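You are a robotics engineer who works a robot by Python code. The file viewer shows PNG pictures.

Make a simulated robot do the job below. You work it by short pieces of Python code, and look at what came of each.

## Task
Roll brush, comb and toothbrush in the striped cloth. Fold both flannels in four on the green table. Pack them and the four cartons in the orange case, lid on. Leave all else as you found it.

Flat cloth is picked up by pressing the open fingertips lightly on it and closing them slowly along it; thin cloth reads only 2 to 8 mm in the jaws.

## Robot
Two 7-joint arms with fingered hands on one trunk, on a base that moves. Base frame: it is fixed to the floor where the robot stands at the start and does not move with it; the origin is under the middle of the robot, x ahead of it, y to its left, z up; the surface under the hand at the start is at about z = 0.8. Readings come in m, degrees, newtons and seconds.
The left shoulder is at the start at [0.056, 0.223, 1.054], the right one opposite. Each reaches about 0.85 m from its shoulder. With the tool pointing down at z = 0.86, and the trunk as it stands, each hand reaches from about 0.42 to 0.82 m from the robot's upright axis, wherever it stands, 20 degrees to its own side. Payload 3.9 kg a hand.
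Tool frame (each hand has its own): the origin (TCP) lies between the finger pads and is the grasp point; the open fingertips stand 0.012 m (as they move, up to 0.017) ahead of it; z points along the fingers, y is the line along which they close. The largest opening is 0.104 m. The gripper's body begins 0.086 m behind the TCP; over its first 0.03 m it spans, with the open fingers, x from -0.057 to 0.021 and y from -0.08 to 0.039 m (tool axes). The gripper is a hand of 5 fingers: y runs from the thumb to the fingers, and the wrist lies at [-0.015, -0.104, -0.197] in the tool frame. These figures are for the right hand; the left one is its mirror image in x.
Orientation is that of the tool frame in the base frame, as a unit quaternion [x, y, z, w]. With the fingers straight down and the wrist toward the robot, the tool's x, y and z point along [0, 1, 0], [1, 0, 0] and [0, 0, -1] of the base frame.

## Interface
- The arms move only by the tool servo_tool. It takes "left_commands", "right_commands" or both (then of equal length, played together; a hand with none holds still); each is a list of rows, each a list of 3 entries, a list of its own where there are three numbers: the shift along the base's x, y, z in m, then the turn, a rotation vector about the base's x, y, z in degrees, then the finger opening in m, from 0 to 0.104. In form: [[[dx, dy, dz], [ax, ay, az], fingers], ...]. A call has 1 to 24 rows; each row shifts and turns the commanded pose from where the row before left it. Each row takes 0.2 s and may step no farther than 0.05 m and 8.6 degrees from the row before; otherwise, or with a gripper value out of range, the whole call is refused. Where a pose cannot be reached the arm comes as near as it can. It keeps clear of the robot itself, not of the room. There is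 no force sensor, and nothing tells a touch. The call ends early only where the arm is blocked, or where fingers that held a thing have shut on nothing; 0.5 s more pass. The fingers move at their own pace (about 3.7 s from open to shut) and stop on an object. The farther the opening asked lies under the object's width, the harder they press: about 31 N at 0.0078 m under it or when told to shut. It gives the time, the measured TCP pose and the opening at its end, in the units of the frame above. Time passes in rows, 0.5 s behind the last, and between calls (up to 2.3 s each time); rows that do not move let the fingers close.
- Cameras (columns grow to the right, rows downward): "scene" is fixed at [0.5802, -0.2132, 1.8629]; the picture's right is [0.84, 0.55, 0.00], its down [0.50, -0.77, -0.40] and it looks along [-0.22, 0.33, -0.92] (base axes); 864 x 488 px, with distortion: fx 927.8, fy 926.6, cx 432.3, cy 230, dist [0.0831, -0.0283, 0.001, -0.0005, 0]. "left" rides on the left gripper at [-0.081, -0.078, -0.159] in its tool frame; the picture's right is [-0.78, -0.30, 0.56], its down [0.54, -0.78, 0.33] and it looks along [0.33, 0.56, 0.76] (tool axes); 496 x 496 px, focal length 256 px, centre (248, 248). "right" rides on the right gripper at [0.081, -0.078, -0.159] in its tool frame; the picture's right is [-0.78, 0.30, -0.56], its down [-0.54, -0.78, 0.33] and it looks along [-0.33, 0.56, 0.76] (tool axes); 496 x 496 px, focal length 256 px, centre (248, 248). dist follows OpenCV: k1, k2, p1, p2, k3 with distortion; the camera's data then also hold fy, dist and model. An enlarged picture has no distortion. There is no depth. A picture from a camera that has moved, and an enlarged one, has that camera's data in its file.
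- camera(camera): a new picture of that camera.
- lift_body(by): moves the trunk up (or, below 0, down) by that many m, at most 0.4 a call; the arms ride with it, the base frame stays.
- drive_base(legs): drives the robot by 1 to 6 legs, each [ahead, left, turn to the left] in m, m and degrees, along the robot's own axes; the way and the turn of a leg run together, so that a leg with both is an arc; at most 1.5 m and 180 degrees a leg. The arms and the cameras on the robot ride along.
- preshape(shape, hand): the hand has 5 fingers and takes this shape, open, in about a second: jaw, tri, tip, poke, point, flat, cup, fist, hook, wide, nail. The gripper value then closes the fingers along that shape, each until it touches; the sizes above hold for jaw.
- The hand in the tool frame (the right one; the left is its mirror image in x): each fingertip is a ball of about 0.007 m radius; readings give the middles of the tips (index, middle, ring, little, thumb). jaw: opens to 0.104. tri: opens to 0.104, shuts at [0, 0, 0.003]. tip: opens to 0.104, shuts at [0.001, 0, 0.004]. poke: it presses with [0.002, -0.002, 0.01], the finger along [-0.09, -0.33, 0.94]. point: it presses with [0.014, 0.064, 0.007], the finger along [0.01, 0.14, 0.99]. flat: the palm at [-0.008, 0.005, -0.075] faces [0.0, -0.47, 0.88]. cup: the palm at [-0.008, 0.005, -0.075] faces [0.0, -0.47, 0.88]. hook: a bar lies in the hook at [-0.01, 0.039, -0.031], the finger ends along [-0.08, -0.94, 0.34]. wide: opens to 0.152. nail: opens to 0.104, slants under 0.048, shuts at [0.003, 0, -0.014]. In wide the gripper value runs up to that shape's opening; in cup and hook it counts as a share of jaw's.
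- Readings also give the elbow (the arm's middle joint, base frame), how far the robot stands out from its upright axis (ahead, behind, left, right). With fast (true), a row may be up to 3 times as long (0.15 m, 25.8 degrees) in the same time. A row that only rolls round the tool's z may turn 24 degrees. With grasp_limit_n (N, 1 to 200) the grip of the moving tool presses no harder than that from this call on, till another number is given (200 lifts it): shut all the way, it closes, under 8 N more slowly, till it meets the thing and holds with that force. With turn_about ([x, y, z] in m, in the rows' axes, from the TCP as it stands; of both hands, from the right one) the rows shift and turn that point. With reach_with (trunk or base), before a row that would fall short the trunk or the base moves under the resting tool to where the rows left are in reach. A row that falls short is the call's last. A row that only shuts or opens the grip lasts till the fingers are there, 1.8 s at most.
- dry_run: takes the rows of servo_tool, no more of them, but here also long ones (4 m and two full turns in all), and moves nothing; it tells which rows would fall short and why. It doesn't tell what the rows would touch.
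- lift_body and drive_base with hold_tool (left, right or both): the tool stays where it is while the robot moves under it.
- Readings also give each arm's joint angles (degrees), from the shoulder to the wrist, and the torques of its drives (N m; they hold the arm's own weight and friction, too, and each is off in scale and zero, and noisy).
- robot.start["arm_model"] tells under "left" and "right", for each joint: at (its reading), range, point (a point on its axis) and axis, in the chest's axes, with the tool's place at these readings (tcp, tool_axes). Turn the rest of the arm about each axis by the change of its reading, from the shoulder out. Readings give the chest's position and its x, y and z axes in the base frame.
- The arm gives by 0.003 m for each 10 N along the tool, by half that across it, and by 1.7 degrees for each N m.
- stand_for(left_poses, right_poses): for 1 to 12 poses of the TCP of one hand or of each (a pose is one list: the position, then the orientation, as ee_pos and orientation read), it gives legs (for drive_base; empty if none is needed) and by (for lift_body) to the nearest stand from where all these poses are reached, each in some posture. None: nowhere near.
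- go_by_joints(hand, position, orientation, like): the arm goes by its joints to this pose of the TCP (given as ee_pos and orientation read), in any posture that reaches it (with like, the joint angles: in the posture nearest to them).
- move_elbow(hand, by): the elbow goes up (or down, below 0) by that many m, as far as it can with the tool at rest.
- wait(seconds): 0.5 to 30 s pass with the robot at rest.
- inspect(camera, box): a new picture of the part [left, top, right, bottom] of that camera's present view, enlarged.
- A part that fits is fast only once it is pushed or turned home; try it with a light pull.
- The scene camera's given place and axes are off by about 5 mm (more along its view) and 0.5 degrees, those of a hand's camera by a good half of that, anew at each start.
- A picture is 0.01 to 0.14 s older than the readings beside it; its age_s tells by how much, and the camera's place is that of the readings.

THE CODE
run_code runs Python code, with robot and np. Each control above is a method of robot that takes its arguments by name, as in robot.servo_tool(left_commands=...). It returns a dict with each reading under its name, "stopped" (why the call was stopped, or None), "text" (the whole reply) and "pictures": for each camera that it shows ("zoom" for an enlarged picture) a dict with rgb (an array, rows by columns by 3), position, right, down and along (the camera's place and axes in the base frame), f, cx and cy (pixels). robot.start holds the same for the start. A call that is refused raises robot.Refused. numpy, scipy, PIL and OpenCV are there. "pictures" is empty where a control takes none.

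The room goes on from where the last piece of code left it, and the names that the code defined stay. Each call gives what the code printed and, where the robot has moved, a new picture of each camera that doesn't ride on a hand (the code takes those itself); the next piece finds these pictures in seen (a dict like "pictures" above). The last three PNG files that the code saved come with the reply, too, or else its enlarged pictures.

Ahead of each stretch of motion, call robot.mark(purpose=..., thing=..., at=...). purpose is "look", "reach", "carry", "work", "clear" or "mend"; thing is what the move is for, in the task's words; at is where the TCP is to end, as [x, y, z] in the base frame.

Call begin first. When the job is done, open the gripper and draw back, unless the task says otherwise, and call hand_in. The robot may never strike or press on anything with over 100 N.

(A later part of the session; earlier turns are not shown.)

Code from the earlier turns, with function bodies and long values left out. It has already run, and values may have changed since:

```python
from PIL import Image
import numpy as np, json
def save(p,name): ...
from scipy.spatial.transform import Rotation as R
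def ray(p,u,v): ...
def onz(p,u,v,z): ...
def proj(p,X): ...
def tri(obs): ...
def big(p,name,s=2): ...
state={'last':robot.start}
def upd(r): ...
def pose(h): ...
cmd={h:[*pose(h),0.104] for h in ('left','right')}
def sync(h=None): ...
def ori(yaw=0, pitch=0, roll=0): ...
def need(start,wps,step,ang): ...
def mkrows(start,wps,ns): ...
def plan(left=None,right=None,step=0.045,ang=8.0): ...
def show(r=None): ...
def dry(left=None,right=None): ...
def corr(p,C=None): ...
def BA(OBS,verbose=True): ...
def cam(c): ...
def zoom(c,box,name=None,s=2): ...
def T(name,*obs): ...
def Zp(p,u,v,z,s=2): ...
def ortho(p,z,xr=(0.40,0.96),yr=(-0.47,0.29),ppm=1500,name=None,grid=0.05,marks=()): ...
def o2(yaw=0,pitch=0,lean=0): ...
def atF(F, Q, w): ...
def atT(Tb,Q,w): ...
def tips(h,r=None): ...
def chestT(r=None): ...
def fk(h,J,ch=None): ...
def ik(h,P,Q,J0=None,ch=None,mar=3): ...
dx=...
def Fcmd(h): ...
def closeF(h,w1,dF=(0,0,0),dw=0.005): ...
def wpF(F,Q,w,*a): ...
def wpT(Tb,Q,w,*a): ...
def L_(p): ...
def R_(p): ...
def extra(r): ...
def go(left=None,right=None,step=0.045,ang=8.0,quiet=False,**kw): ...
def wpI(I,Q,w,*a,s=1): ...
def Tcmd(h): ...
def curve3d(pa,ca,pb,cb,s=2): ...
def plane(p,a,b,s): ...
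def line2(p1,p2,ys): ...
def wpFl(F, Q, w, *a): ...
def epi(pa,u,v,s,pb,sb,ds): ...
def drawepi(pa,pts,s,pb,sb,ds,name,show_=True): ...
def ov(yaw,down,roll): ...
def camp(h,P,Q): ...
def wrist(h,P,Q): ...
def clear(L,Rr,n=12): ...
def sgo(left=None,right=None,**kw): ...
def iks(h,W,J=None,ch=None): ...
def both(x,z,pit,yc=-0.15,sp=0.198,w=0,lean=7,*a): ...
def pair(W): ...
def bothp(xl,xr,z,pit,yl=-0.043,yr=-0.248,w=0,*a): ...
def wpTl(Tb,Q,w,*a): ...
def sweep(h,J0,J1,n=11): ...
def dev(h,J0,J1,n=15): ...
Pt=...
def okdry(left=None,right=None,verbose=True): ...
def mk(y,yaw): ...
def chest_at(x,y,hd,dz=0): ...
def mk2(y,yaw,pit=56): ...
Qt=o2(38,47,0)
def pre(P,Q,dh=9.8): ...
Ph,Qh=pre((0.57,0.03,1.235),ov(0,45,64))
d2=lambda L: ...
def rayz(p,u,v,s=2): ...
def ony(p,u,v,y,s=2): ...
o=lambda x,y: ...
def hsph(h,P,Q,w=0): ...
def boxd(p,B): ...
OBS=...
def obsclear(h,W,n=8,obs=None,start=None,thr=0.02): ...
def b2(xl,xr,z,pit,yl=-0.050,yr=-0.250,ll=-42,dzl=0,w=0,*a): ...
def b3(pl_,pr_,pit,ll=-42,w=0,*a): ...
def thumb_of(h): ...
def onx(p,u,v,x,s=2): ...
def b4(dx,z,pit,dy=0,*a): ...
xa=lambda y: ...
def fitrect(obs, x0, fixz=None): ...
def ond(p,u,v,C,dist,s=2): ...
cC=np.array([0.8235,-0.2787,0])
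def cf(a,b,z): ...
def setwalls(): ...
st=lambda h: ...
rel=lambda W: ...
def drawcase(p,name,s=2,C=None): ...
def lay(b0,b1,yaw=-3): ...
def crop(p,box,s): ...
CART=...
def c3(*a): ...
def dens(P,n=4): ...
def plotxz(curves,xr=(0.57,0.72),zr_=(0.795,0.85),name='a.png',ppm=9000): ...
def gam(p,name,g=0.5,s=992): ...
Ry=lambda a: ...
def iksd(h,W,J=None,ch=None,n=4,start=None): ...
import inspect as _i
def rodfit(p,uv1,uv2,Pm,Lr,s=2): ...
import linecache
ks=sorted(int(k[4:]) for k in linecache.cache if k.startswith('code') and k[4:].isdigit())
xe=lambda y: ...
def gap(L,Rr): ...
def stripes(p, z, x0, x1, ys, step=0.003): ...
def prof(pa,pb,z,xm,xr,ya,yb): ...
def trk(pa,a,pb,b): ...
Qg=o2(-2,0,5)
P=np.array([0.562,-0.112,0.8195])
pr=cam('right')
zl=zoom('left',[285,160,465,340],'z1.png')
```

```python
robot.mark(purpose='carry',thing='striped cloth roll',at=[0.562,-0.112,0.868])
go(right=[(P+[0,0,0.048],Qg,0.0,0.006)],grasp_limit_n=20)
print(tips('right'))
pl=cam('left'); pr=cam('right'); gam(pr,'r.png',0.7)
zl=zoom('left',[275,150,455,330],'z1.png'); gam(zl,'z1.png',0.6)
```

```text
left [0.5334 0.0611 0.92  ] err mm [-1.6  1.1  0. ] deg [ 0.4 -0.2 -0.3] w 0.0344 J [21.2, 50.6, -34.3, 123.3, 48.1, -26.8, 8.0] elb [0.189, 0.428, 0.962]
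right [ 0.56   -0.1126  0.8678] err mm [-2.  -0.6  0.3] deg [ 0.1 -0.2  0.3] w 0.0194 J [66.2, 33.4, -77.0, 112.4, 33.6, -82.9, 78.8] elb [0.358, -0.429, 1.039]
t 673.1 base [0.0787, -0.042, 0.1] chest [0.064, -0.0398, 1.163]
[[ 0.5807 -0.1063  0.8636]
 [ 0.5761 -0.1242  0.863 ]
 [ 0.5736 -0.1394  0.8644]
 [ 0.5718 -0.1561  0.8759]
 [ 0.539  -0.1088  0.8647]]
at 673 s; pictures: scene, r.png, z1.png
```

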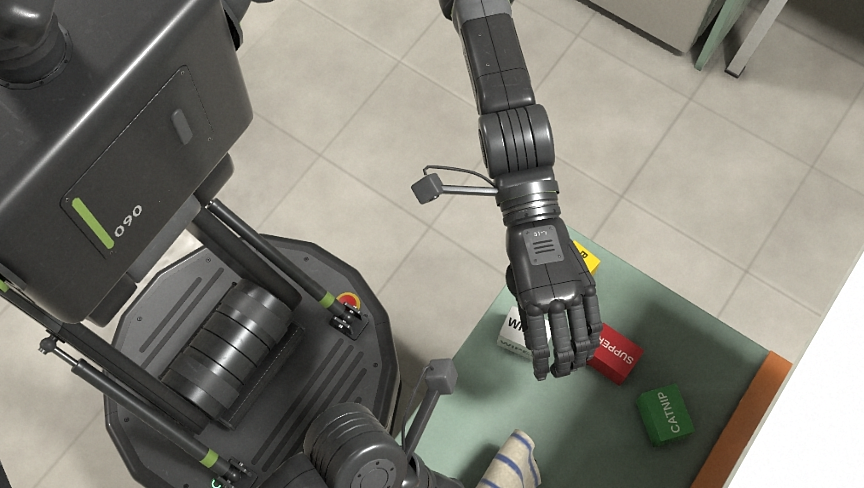

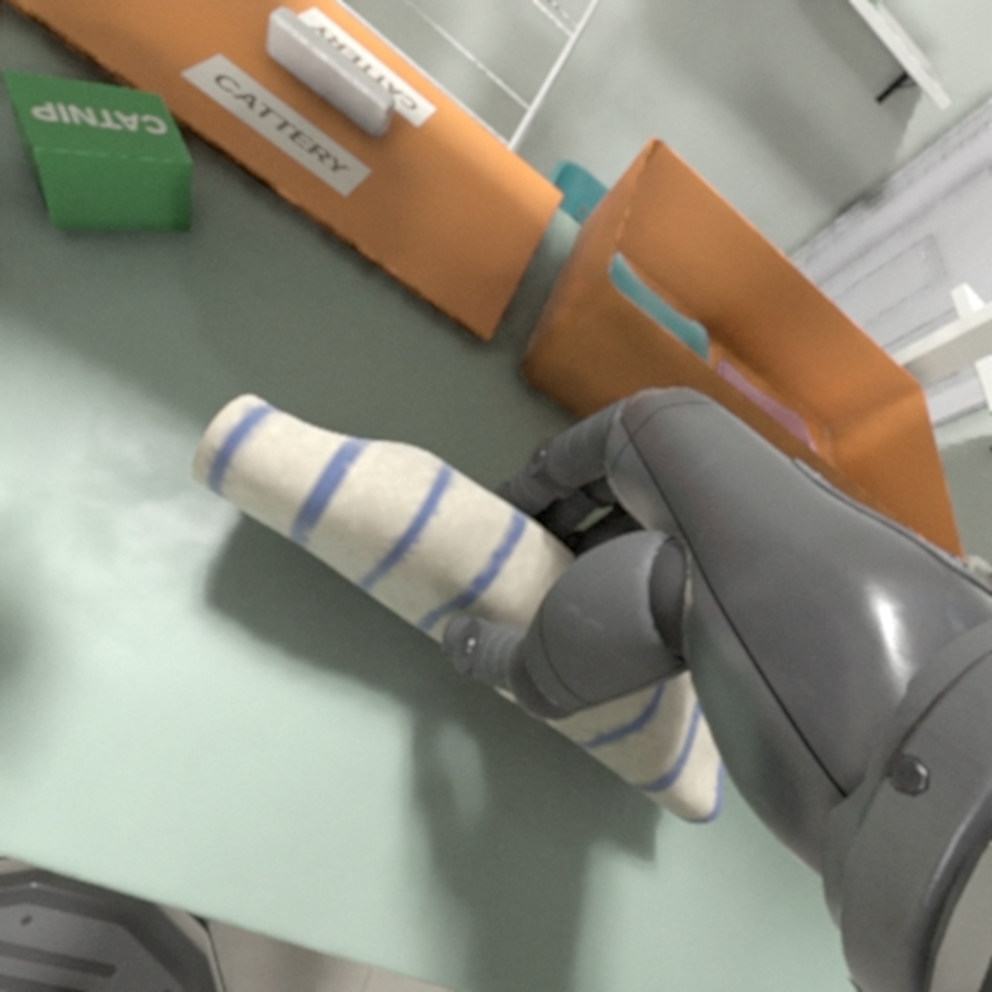

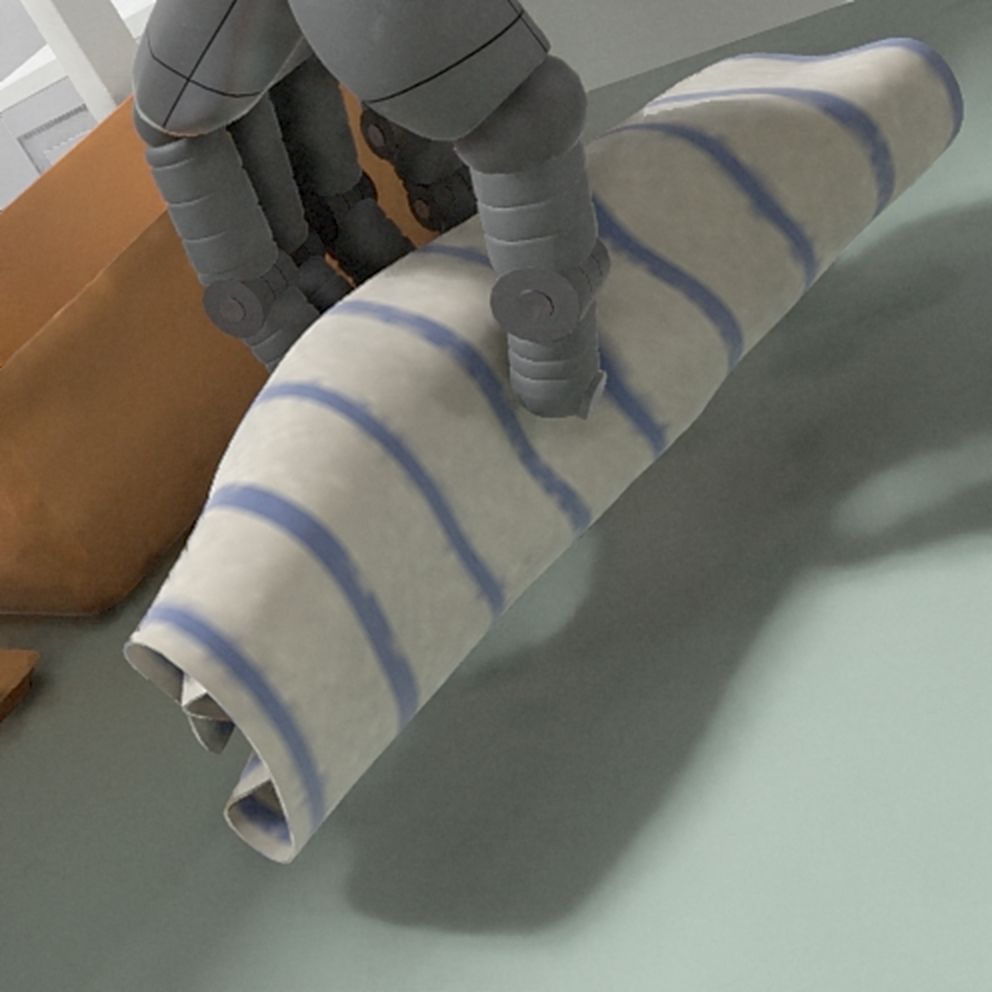

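```python
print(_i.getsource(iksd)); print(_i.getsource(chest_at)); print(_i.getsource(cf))
Pt=cf(0.022,0.018,0.834); print(Pt)
Qh=o2(-2,14,5); Qt=o2(-2.4,3,5)
Wup=[(np.array([0.565,-0.125,0.905]),o2(-2,6,5),0,0.015),(np.array([0.575,-0.165,0.95]),Qh,0,0.018)]
dx=0.135
Win=[(np.array([0.78,-0.235,0.952]),Qh,0,0.025),(cf(0.012,0.018,0.948),Qh,0,0.02),(cf(0.012,0.018,0.91),o2(-2.4,11,5),0,0.014),(cf(0.013,0.018,0.868),o2(-2.4,5,5),0,0.012)]
Wdn=[(cf(0.015,0.018,0.852),Qt,0,0.006),(Pt,Qt,0,0.005)]
st=(Wup[-1][0]+[dx,0,0],Qh,0.02)
obsclear('right',[(w[0],w[1],0.02) for w in Win+Wdn]+[(Pt,Qt,0.06)],start=st,thr=0.04)
J=state['last']['right_joints'] if 'right_joints' in state['last'] else None
print([k for k in state['last'].keys()])
```

```text
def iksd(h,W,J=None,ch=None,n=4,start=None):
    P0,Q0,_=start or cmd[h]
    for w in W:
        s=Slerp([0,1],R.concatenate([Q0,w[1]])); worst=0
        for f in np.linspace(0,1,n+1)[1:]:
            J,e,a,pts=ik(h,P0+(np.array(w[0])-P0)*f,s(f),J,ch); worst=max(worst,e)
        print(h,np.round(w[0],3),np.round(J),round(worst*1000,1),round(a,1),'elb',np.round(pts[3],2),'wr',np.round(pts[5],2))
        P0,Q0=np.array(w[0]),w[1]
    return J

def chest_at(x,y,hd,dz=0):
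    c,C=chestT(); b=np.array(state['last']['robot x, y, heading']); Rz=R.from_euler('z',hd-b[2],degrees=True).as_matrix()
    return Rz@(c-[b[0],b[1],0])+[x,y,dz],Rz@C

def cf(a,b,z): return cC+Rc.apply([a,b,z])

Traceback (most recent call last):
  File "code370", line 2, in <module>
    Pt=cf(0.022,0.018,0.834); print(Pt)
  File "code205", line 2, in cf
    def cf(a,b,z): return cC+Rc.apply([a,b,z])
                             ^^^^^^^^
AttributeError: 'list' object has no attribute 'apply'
at 673 s; pictures: none, as the robot has not moved
```

```python
Rc=R.from_euler('z',-2.41,degrees=True); print(cC)
Pt=cf(0.022,0.018,0.834); print(Pt)
Qh=o2(-2,14,5); Qt=o2(-2.4,3,5)
Wup=[(np.array([0.565,-0.125,0.905]),o2(-2,6,5),0,0.015),(np.array([0.575,-0.165,0.95]),Qh,0,0.018)]
dx=0.135
Win=[(np.array([0.78,-0.235,0.952]),Qh,0,0.025),(cf(0.012,0.018,0.948),Qh,0,0.02),(cf(0.012,0.018,0.91),o2(-2.4,11,5),0,0.014),(cf(0.013,0.018,0.868),o2(-2.4,5,5),0,0.012)]
Wdn=[(cf(0.015,0.018,0.852),Qt,0,0.006),(Pt,Qt,0,0.005)]
st=(Wup[-1][0]+[dx,0,0],Qh,0.02)
obsclear('right',[(w[0],w[1],0.02) for w in Win+Wdn]+[(Pt,Qt,0.06)],start=st,thr=0.04)
J=iksd('right',Wup)
iksd('right',Win+Wdn,J,chest_at(0.0787+dx,-0.042,0),start=st)
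print(gap(None,Wup)); print({k:v for k,v in state['last'].items() if 'stand' in k or 'out' in k})
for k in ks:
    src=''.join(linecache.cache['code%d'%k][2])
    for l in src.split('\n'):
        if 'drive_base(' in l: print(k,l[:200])
```

```text
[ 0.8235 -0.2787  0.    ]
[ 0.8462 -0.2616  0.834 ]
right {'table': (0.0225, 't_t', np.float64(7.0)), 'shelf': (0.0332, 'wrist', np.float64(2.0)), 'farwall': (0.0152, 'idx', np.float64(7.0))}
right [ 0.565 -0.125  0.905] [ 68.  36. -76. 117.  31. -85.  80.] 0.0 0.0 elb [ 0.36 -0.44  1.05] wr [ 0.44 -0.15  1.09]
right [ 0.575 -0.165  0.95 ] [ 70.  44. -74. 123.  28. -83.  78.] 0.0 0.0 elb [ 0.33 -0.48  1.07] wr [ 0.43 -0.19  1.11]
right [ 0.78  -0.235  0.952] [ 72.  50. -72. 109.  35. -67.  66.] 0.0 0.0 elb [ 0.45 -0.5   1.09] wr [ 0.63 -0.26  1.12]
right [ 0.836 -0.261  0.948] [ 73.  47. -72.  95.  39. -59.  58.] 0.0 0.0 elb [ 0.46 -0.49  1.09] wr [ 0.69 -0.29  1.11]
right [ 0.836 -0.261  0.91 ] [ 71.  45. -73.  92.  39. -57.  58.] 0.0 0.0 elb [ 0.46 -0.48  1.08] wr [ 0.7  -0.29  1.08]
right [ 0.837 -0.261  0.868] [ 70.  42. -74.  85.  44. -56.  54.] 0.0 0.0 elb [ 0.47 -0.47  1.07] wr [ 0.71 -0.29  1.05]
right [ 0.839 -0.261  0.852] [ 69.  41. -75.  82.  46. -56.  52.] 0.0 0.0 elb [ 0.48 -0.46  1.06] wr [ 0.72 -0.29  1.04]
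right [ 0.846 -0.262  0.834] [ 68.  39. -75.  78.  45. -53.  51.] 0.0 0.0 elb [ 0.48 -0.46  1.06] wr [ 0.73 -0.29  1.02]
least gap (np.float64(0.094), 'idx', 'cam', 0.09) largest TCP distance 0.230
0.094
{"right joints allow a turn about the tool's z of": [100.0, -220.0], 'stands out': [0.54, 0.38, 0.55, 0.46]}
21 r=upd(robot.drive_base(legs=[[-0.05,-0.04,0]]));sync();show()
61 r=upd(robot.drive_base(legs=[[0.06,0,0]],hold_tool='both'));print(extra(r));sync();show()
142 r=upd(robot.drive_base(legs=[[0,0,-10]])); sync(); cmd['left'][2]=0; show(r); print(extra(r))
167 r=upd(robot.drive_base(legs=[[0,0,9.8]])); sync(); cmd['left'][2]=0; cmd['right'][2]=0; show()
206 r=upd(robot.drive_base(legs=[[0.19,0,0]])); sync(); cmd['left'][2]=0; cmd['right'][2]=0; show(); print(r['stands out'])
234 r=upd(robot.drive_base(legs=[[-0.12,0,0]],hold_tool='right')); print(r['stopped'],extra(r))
at 673 s; pictures: none, as the robot has not moved
```

```python
robot.mark(purpose='carry',thing='striped cloth roll',at=[0.846,-0.262,0.834])
sgo(right=Wup,grasp_limit_n=20); print(tips('right'))
pl=cam('left'); pr=cam('right'); gam(pr,'r.png',0.7); gam(pl,'l.png',0.7)
uv=proj(corr(pl),np.array([[0.57,-0.09,0.93]]))[0]; print(uv)
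zl=zoom('left',[int(uv[0]-70),int(uv[1]-75),int(uv[0]+70),int(uv[1]+65)],'z1.png'); gam(zl,'z1.png',0.55)
```

```text
left [0.5331 0.0606 0.9201] err mm [-1.9  0.6  0.1] deg [ 0.4 -0.2 -0.3] w 0.0344 J [21.2, 50.6, -34.3, 123.2, 48.1, -26.7, 7.9] elb [0.189, 0.428, 0.962]
right [ 0.5736 -0.1654  0.9505] err mm [-1.4 -0.4  0.5] deg [ 0.3 -0.1  0.3] w 0.0192 J [70.0, 44.3, -73.4, 123.9, 28.2, -82.2, 78.3] elb [0.332, -0.48, 1.072]
t 675.0 base [0.0787, -0.042, 0.1] chest [0.0636, -0.0405, 1.1634]
[[ 0.5947 -0.1591  0.9513]
 [ 0.5903 -0.177   0.9498]
 [ 0.5876 -0.1922  0.9506]
 [ 0.583  -0.2088  0.9614]
 [ 0.554  -0.1616  0.9424]]
[317.3475 188.2511]
at 676 s; pictures: scene, r.png, l.png, z1.png
```

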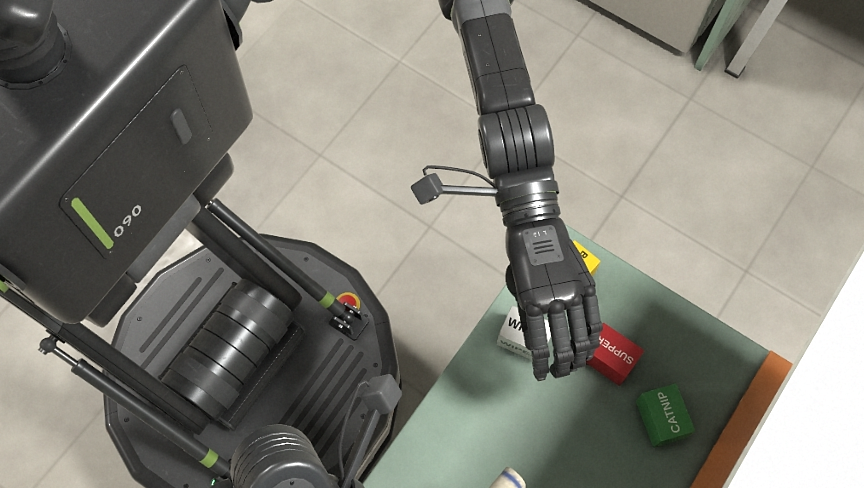

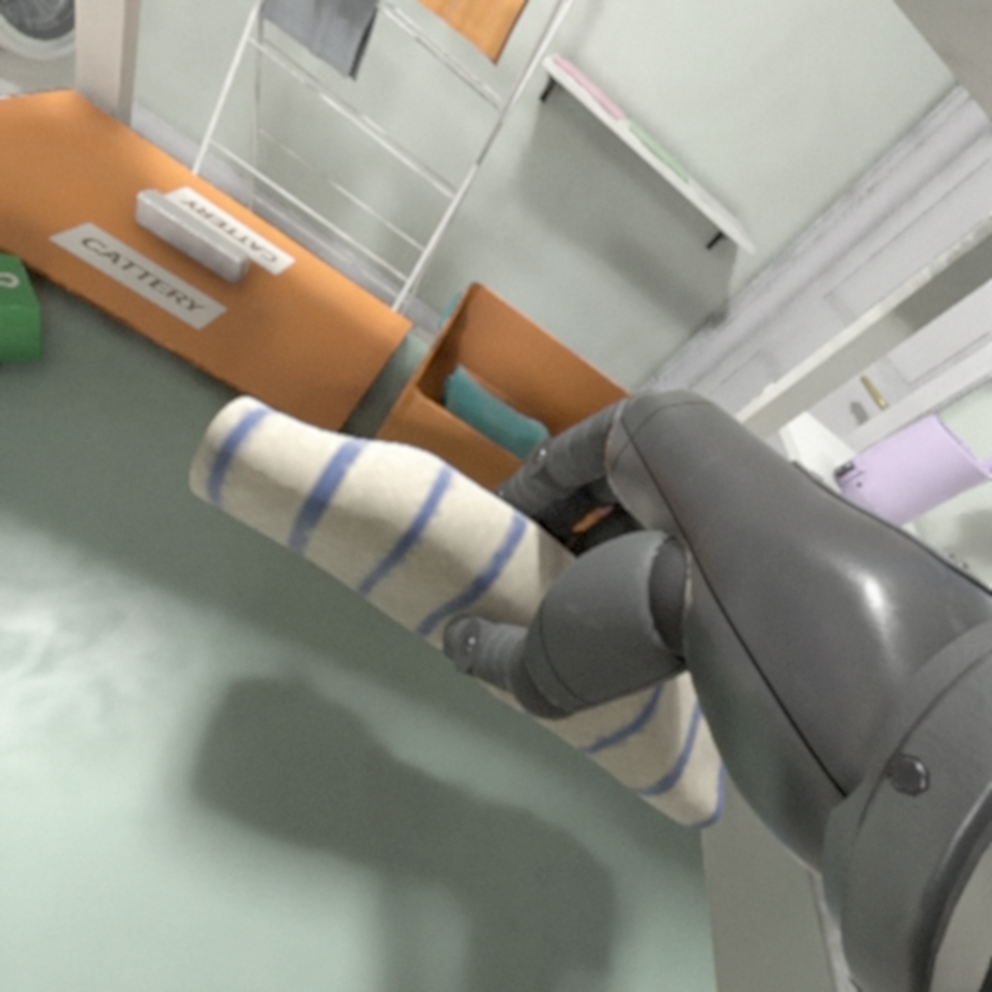

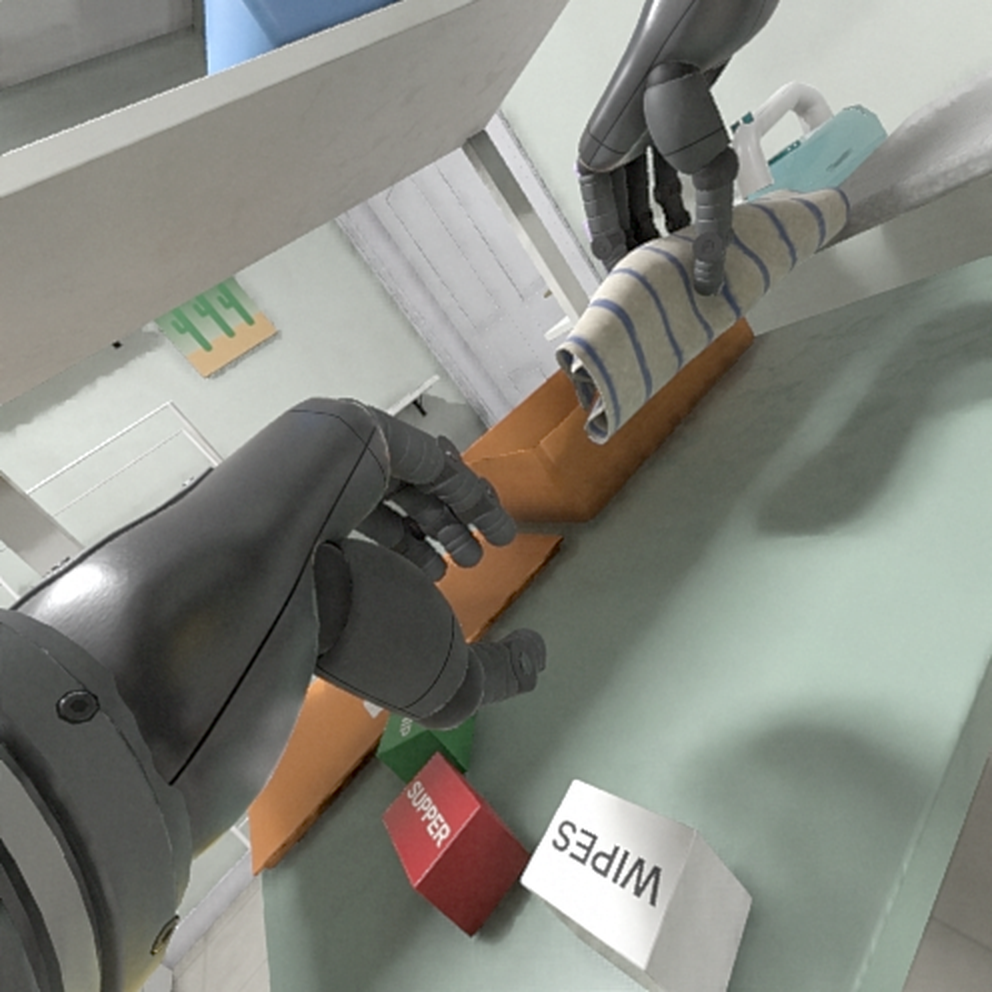

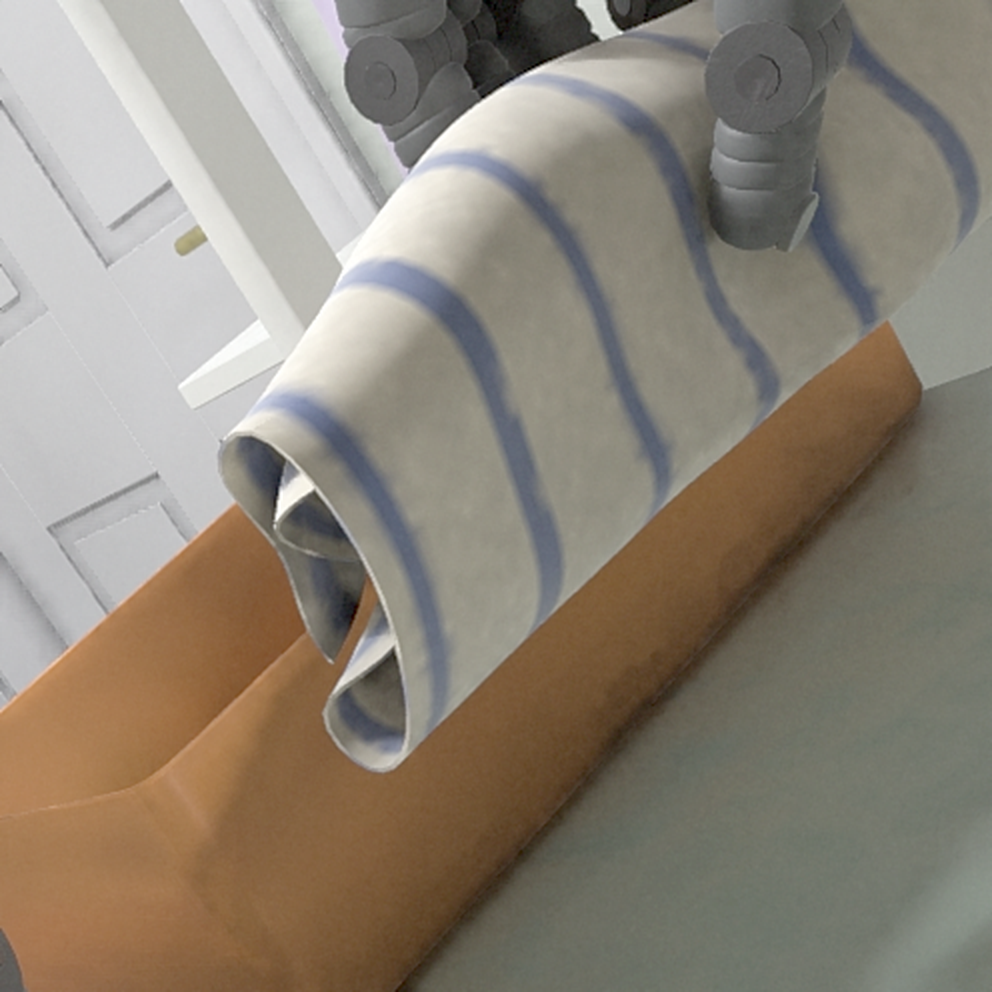

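```python
def onplane(p,u,v,ax,val,s=2):
    A=Zp(p,u,v,0.0,s); C=corr(p)['position']; d=A-C; return C+d*(val-C[ax])/d[ax]
for u,v in ((385,770),(332,660),(240,432)): print(onplane(zl,u,v,1,-0.062).round(4))
for u,v in ((540,620),(660,505),(765,418),(880,322),(965,240)): print(onplane(zl,u,v,0,0.565).round(4))
print(onplane(pl,830,243,0,0.56).round(4))
```

```text
[ 0.5894 -0.062   0.9086]
[ 0.5852 -0.062   0.9298]
[ 0.5742 -0.062   0.9684]
[ 0.565  -0.0835  0.9171]
[ 0.565  -0.1191  0.9153]
[ 0.565  -0.1518  0.9119]
[ 0.565  -0.1916  0.9079]
[ 0.565  -0.2255  0.9062]
[ 0.56   -0.3133  0.8975]
at 676 s; pictures: none, as the robot has not moved
```

```python
r=upd(robot.drive_base(legs=[[0.122,0,0]])); sync(); cmd['right'][2]=0; cmd['left'][2]=0.034; show(r); print(extra(r))
Qh=o2(-2,18,5)
Win=[(np.array([0.712,-0.19,0.965]),Qh,0,0.02),(np.array([0.785,-0.24,0.966]),Qh,0,0.028),(cf(0.008,0.018,0.958),o2(-2.4,17,5),0,0.022),(cf(0.008,0.018,0.925),o2(-2.4,12,5),0,0.016),(cf(0.010,0.018,0.878),o2(-2.4,6,5),0,0.014)]
obsclear('right',[(w[0],w[1],0.02) for w in Win],thr=0.04)
sgo(right=Win,grasp_limit_n=20); print(tips('right'))
pl=cam('left'); pr=cam('right'); gam(pr,'r.png',0.7); gam(pl,'l.png',0.7)
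```

```text
left [0.6536 0.0601 0.9203] err mm [0. 0. 0.] deg [0. 0. 0.] w 0.0344 J [21.1, 50.6, -34.3, 123.3, 48.0, -26.8, 8.0] elb [0.31, 0.427, 0.962]
right [ 0.6942 -0.1664  0.9503] err mm [0. 0. 0.] deg [0. 0. 0.] w 0.0192 J [70.0, 44.3, -73.4, 123.9, 28.2, -82.3, 78.3] elb [0.453, -0.48, 1.072]
t 680.8 base [0.1985, -0.0419, -0.4] chest [0.1842, -0.0407, 1.1634]
[]
right {'shelf': (0.033, 'wrist', np.float64(3.0))}
left [0.6546 0.0599 0.9199] err mm [ 1.  -0.2 -0.4] deg [0. 0. 0.] w 0.0344 J [21.2, 50.6, -34.2, 123.4, 48.0, -27.0, 8.1] elb [0.311, 0.428, 0.961]
right [ 0.8349 -0.2612  0.8771] err mm [ 0.7 -0.1 -0.9] deg [-0.3  0.1  0.3] w 0.019 J [71.2, 41.4, -74.3, 83.8, 44.4, -56.0, 52.9] elb [0.465, -0.468, 1.071]
t 684.8 base [0.1986, -0.0418, -0.4] chest [0.1857, -0.0409, 1.1625]
[[ 0.856  -0.2551  0.8749]
 [ 0.8513 -0.273   0.8741]
 [ 0.8486 -0.2881  0.8753]
 [ 0.8455 -0.3046  0.8868]
 [ 0.8144 -0.2573  0.8719]]
at 685 s; pictures: scene, r.png, l.png
```

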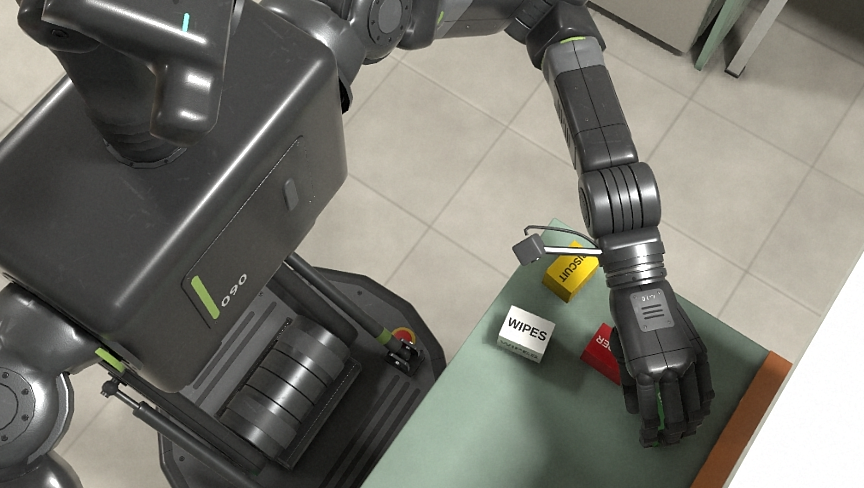

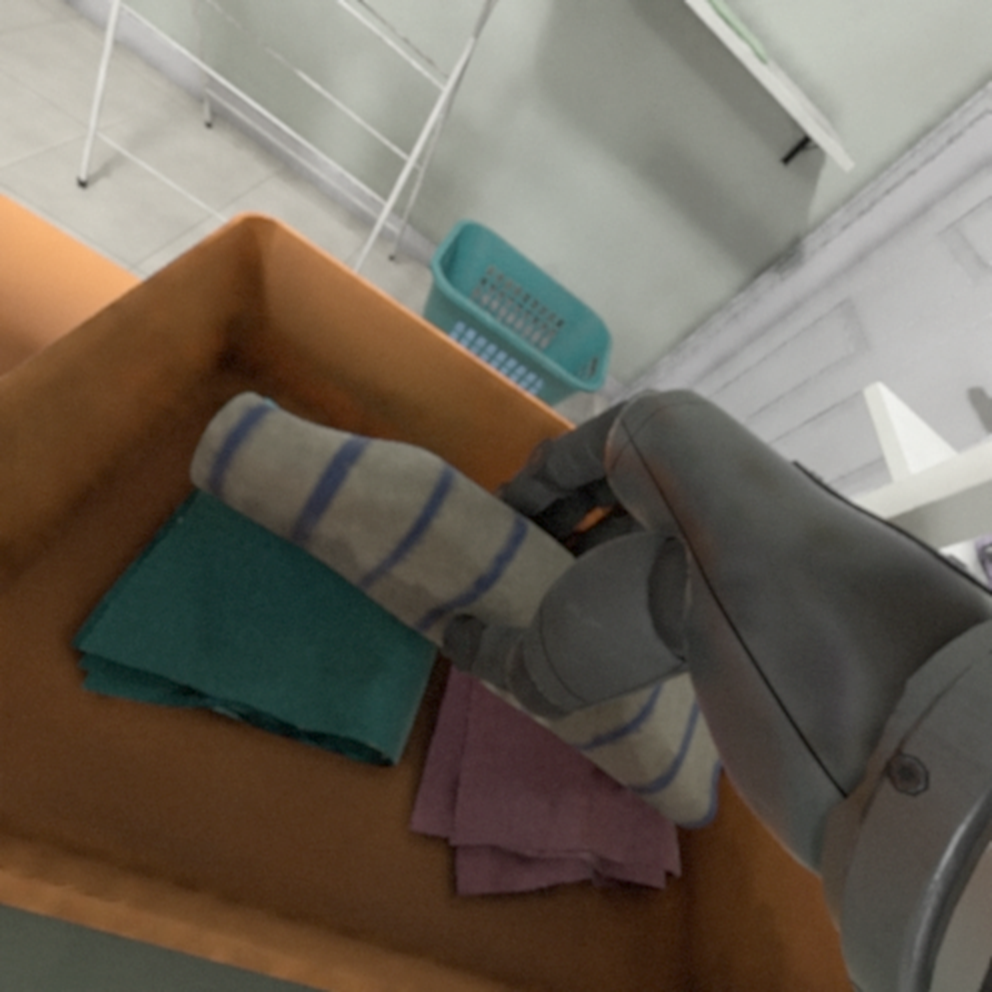

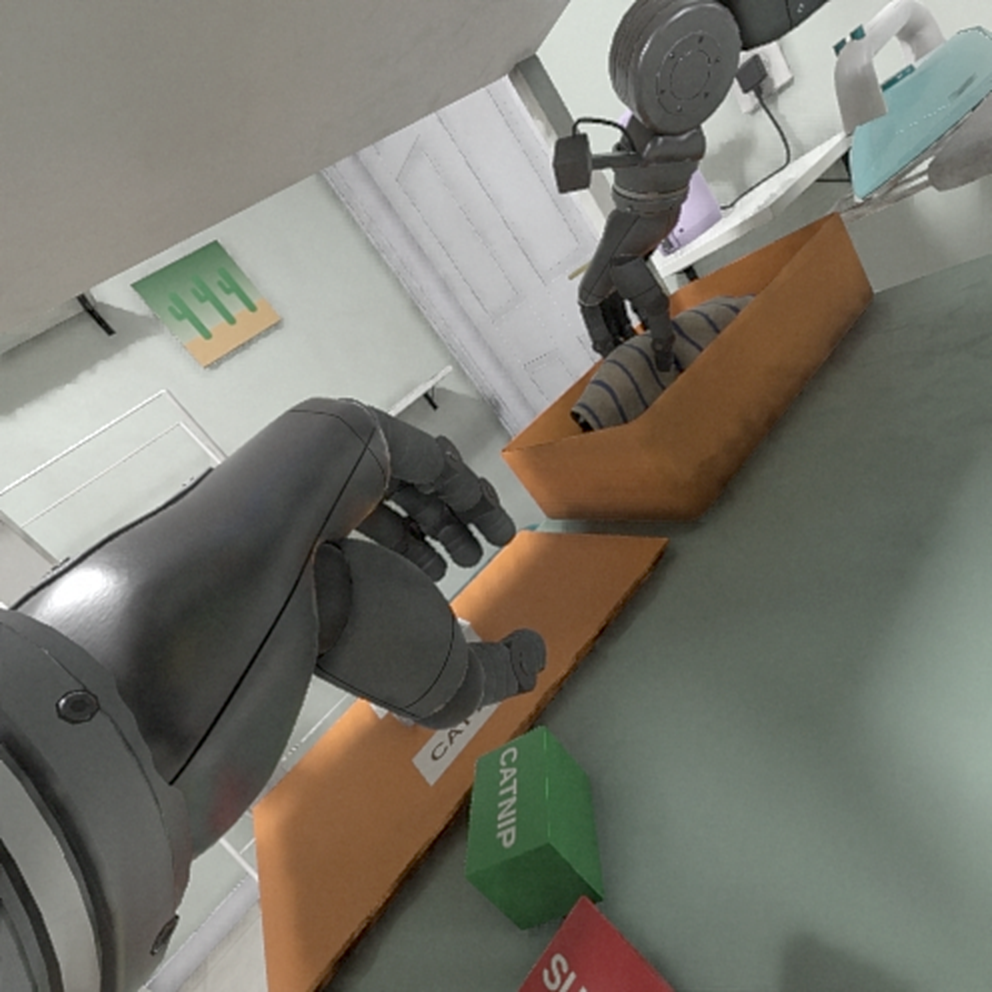

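```python
Wdn=[(cf(0.012,0.018,0.858),Qt,0,0.008),(cf(0.022,0.018,0.8365),Qt,0,0.005)]
go(right=Wdn,grasp_limit_n=20); print(tips('right'))
pr=cam('right'); gam(pr,'r.png',0.6)
```

```text
left [0.6545 0.0601 0.92  ] err mm [ 0.9  0.  -0.3] deg [0. 0. 0.] w 0.0344 J [21.2, 50.6, -34.2, 123.4, 48.0, -27.0, 8.1] elb [0.311, 0.428, 0.961]
right [ 0.8467 -0.2614  0.8367] err mm [0.5 0.2 0.2] deg [-0.1  0.2  0.3] w 0.0188 J [69.2, 37.2, -74.7, 74.7, 46.9, -52.6, 48.5] elb [0.474, -0.448, 1.057]
t 687.2 base [0.1985, -0.0418, -0.4] chest [0.1854, -0.0406, 1.1625]
[[ 0.8676 -0.2553  0.8334]
 [ 0.8629 -0.2731  0.8327]
 [ 0.8603 -0.2883  0.834 ]
 [ 0.8571 -0.3048  0.8455]
 [ 0.8259 -0.2575  0.8326]]
at 687 s; pictures: scene, r.png
```

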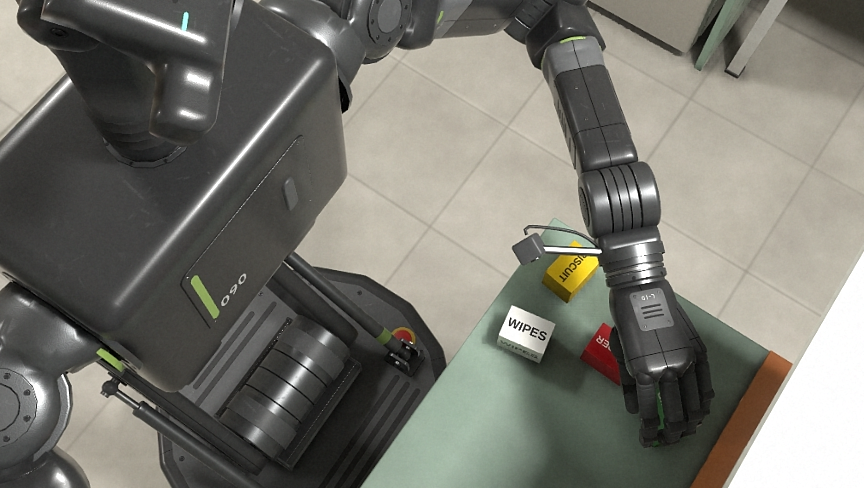

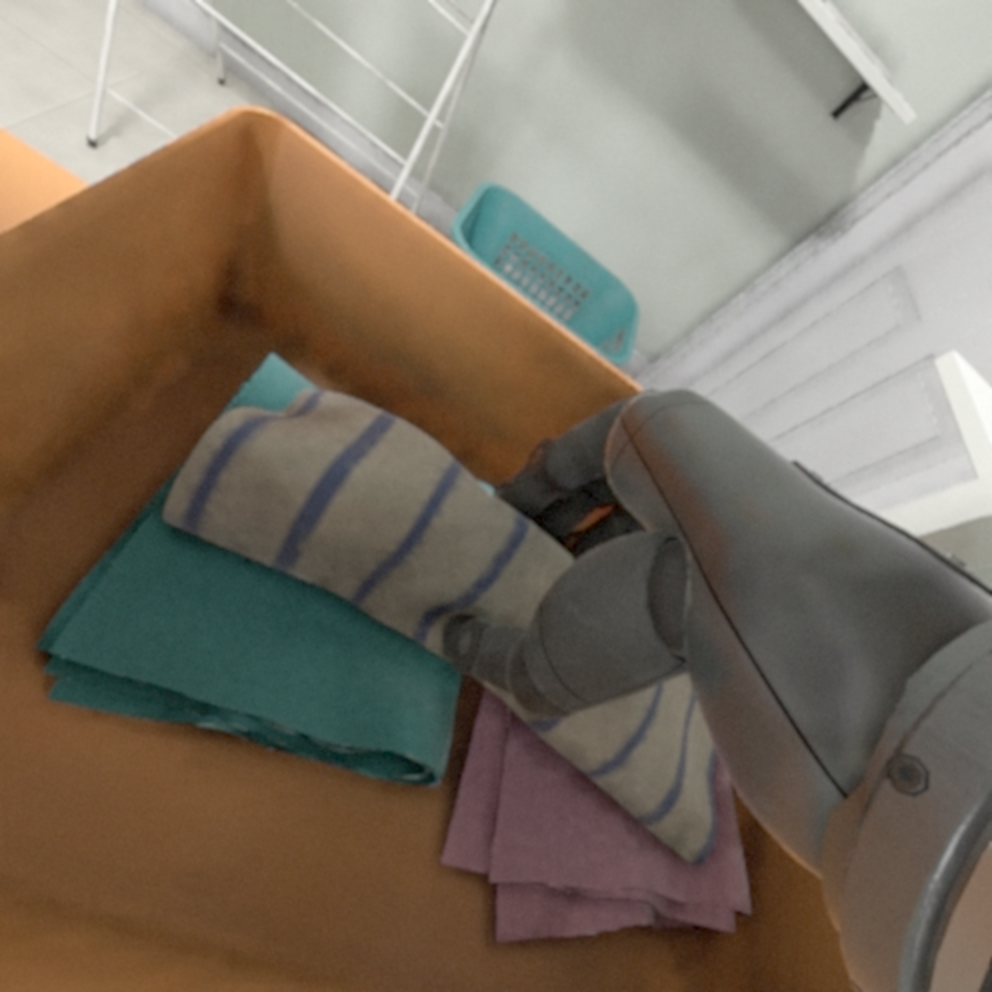

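```python
Pt=cf(0.022,0.018,0.8325)
go(right=[(Pt,Qt,0,0.004)],quiet=True); show()
robot.mark(purpose='clear',thing='striped cloth roll',at=cf(0.0,0.018,0.93).round(3).tolist())
Wo=[(Pt,Qt,0.034,0.02,4),(Pt+[0,0,0.001],Qt,0.06,0.02,5),(cf(0.021,0.018,0.845),Qt,0.064,0.006),(cf(0.018,0.018,0.885),o2(-2.4,6,5),0.064,0.014),(cf(0.0,0.018,0.93),o2(0,10,5),0.064,0.025)]
obsclear('right',Wo,thr=0.03)
sgo(right=Wo)
pl=cam('left'); pr=cam('right'); gam(pr,'r.png',0.6)
zl=zoom('left',[250,120,410,280],'z1.png'); gam(zl,'z1.png',0.55)
```

```text
left [0.6542 0.0602 0.9201] err mm [ 0.6  0.1 -0.2] deg [0. 0. 0.] w 0.0344 J [21.2, 50.6, -34.2, 123.4, 48.0, -27.0, 8.1] elb [0.311, 0.428, 0.961]
right [ 0.8474 -0.2614  0.8346] err mm [1.2 0.2 2.1] deg [-0.1  0.   0.3] w 0.019 J [68.9, 37.1, -74.7, 74.3, 46.7, -52.2, 48.4] elb [0.475, -0.447, 1.056]
t 687.8 base [0.1985, -0.0418, -0.4] chest [0.185, -0.0405, 1.1625]
right {'table': (0.0216, 't_m', np.float64(0.14)), 'farwall': (0.0152, 'idx', np.float64(3.0))}
left [0.6546 0.0599 0.9199] err mm [ 1.  -0.2 -0.4] deg [0. 0. 0.] w 0.0344 J [21.1, 50.6, -34.3, 123.3, 48.0, -26.9, 8.0] elb [0.31, 0.427, 0.961]
right [ 0.8249 -0.2612  0.929 ] err mm [ 0.6 -0.5 -1. ] deg [-0.2  0.2 -0. ] w 0.0648 J [73.5, 45.4, -72.1, 91.4, 44.8, -58.2, 52.6] elb [0.454, -0.485, 1.087]
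t 693.4 base [0.1985, -0.0418, -0.4] chest [0.1854, -0.0409, 1.163]
at 693 s; pictures: scene, r.png, z1.png
```

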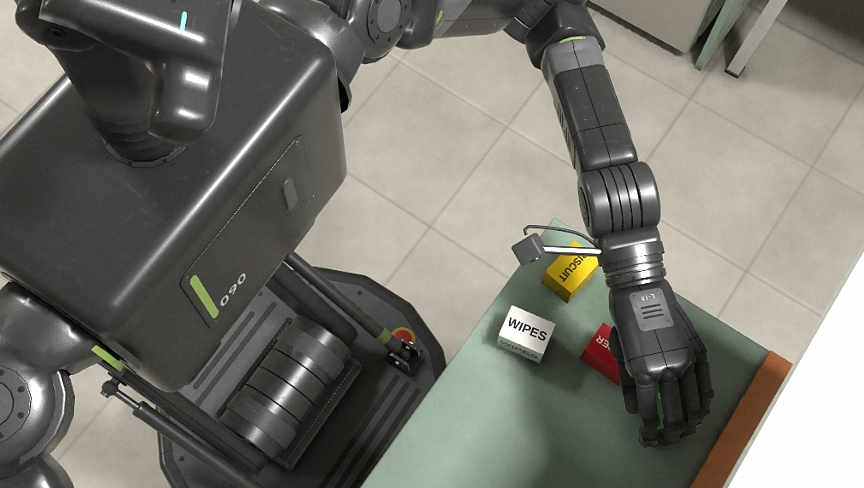

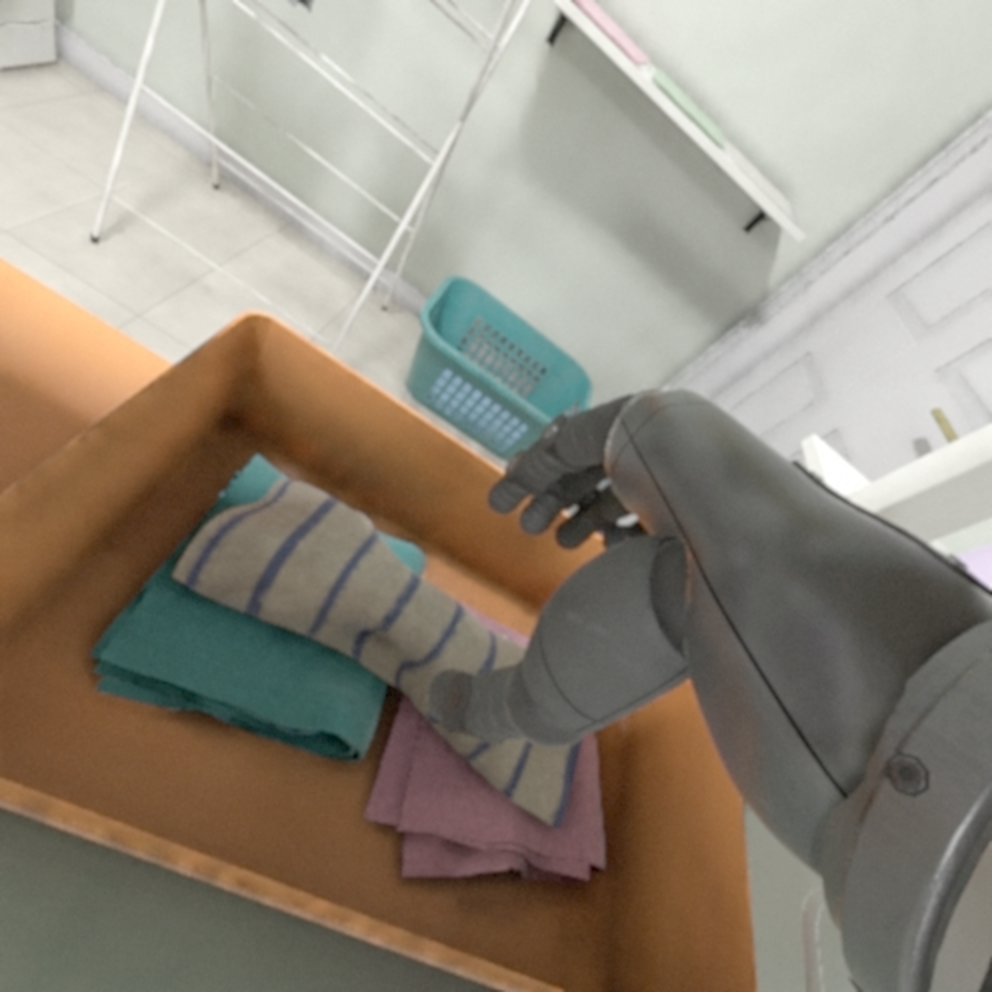

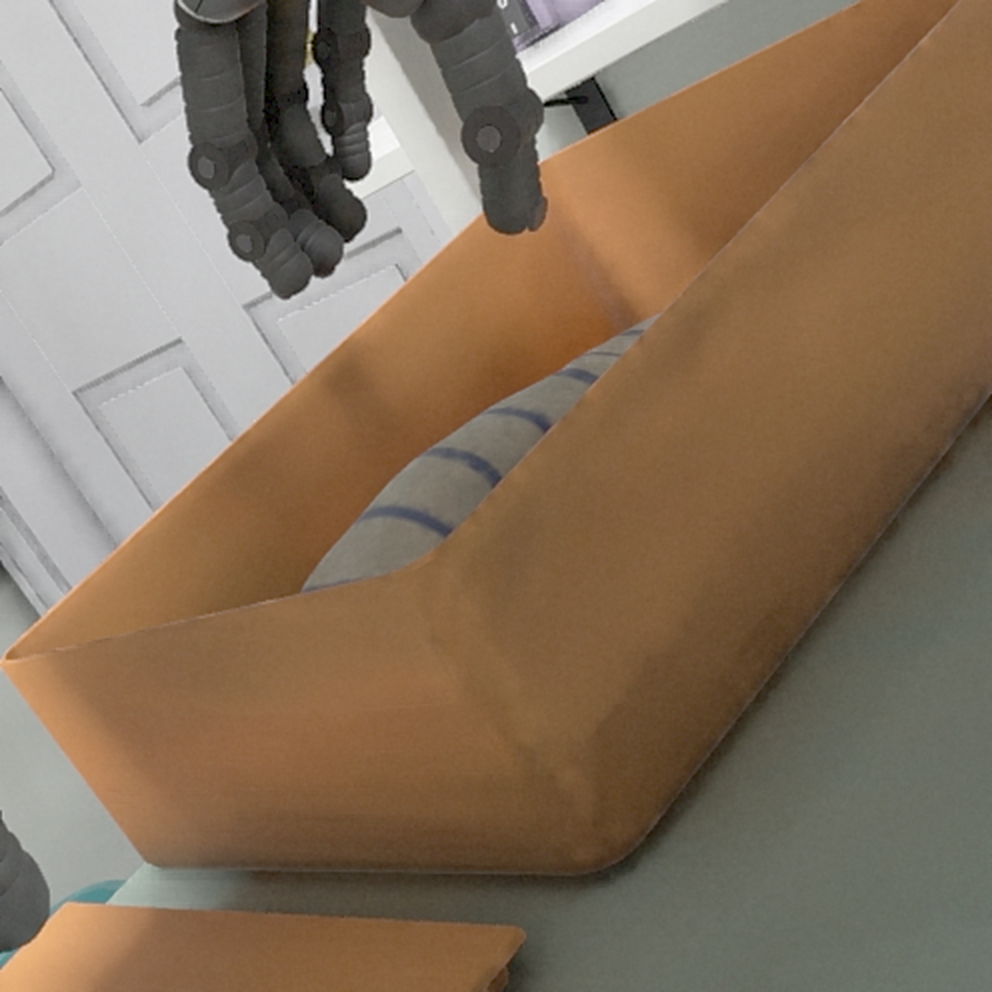

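```python
prA=pr
I=ortho(pr,0.815,(0.71,0.94),(-0.46,-0.10),2700,None,0.02,marks=[cf(a,b,0) for a in (-0.096,0.096) for b in (-0.161,0.161)])
Image.fromarray((255*(np.array(I)/255.)**0.6).astype(np.uint8)).save('o.png')
zr=zoom('right',[70,210,230,370],'z2.png'); gam(zr,'z2.png',0.5)
print(CART); print(OBS)
```

```text
{'BISCUIT': ((0.509, 0.198), 81), 'WIPES': ((0.504, 0.103), 8), 'SUPPER': ((0.5975, 0.136), -3), 'CATNIP': ((0.68, 0.107), -40.5)}
{'table': ((0.6886, -0.1, 0.7795), (0.248, 0.35, 0.02), -2.2), 'WIPES': ((0.504, 0.103, 0.8208), (0.0275, 0.0195, 0.0213), 8), 'SUPPER': ((0.5975, 0.136, 0.8208), (0.0275, 0.0195, 0.0213), -3), 'CATNIP': ((0.68, 0.107, 0.8208), (0.0275, 0.0195, 0.0213), -40.5), 'BISCUIT': ((0.509, 0.198, 0.8208), (0.0275, 0.0195, 0.0213), 81), 'shelf': ((0.835, -0.1, 1.203), (0.135, 0.39, 0.008), -2.2), 'board': ((0.3, -0.67, 0.845), (0.5, 0.2, 0.015), -2), 'nearwall': (array([ 0.7261, -0.2746,  0.8455]), (0.0015, 0.1637, 0.046), -2.4), 'farwall': (array([ 0.9209, -0.2828,  0.8455]), (0.0015, 0.1637, 0.046), -2.4), 'leftwall': (array([ 0.8303, -0.1166,  0.8455]), (0.099, 0.0015, 0.046), -2.4), 'rightwall': (array([ 0.8167, -0.4408,  0.8455]), (0.099, 0.0015, 0.046), -2.4), 'iron': ((0.63, -0.61, 0.93), (0.13, 0.06, 0.07), 0)}
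at 693 s; pictures: o.png, z2.png
```

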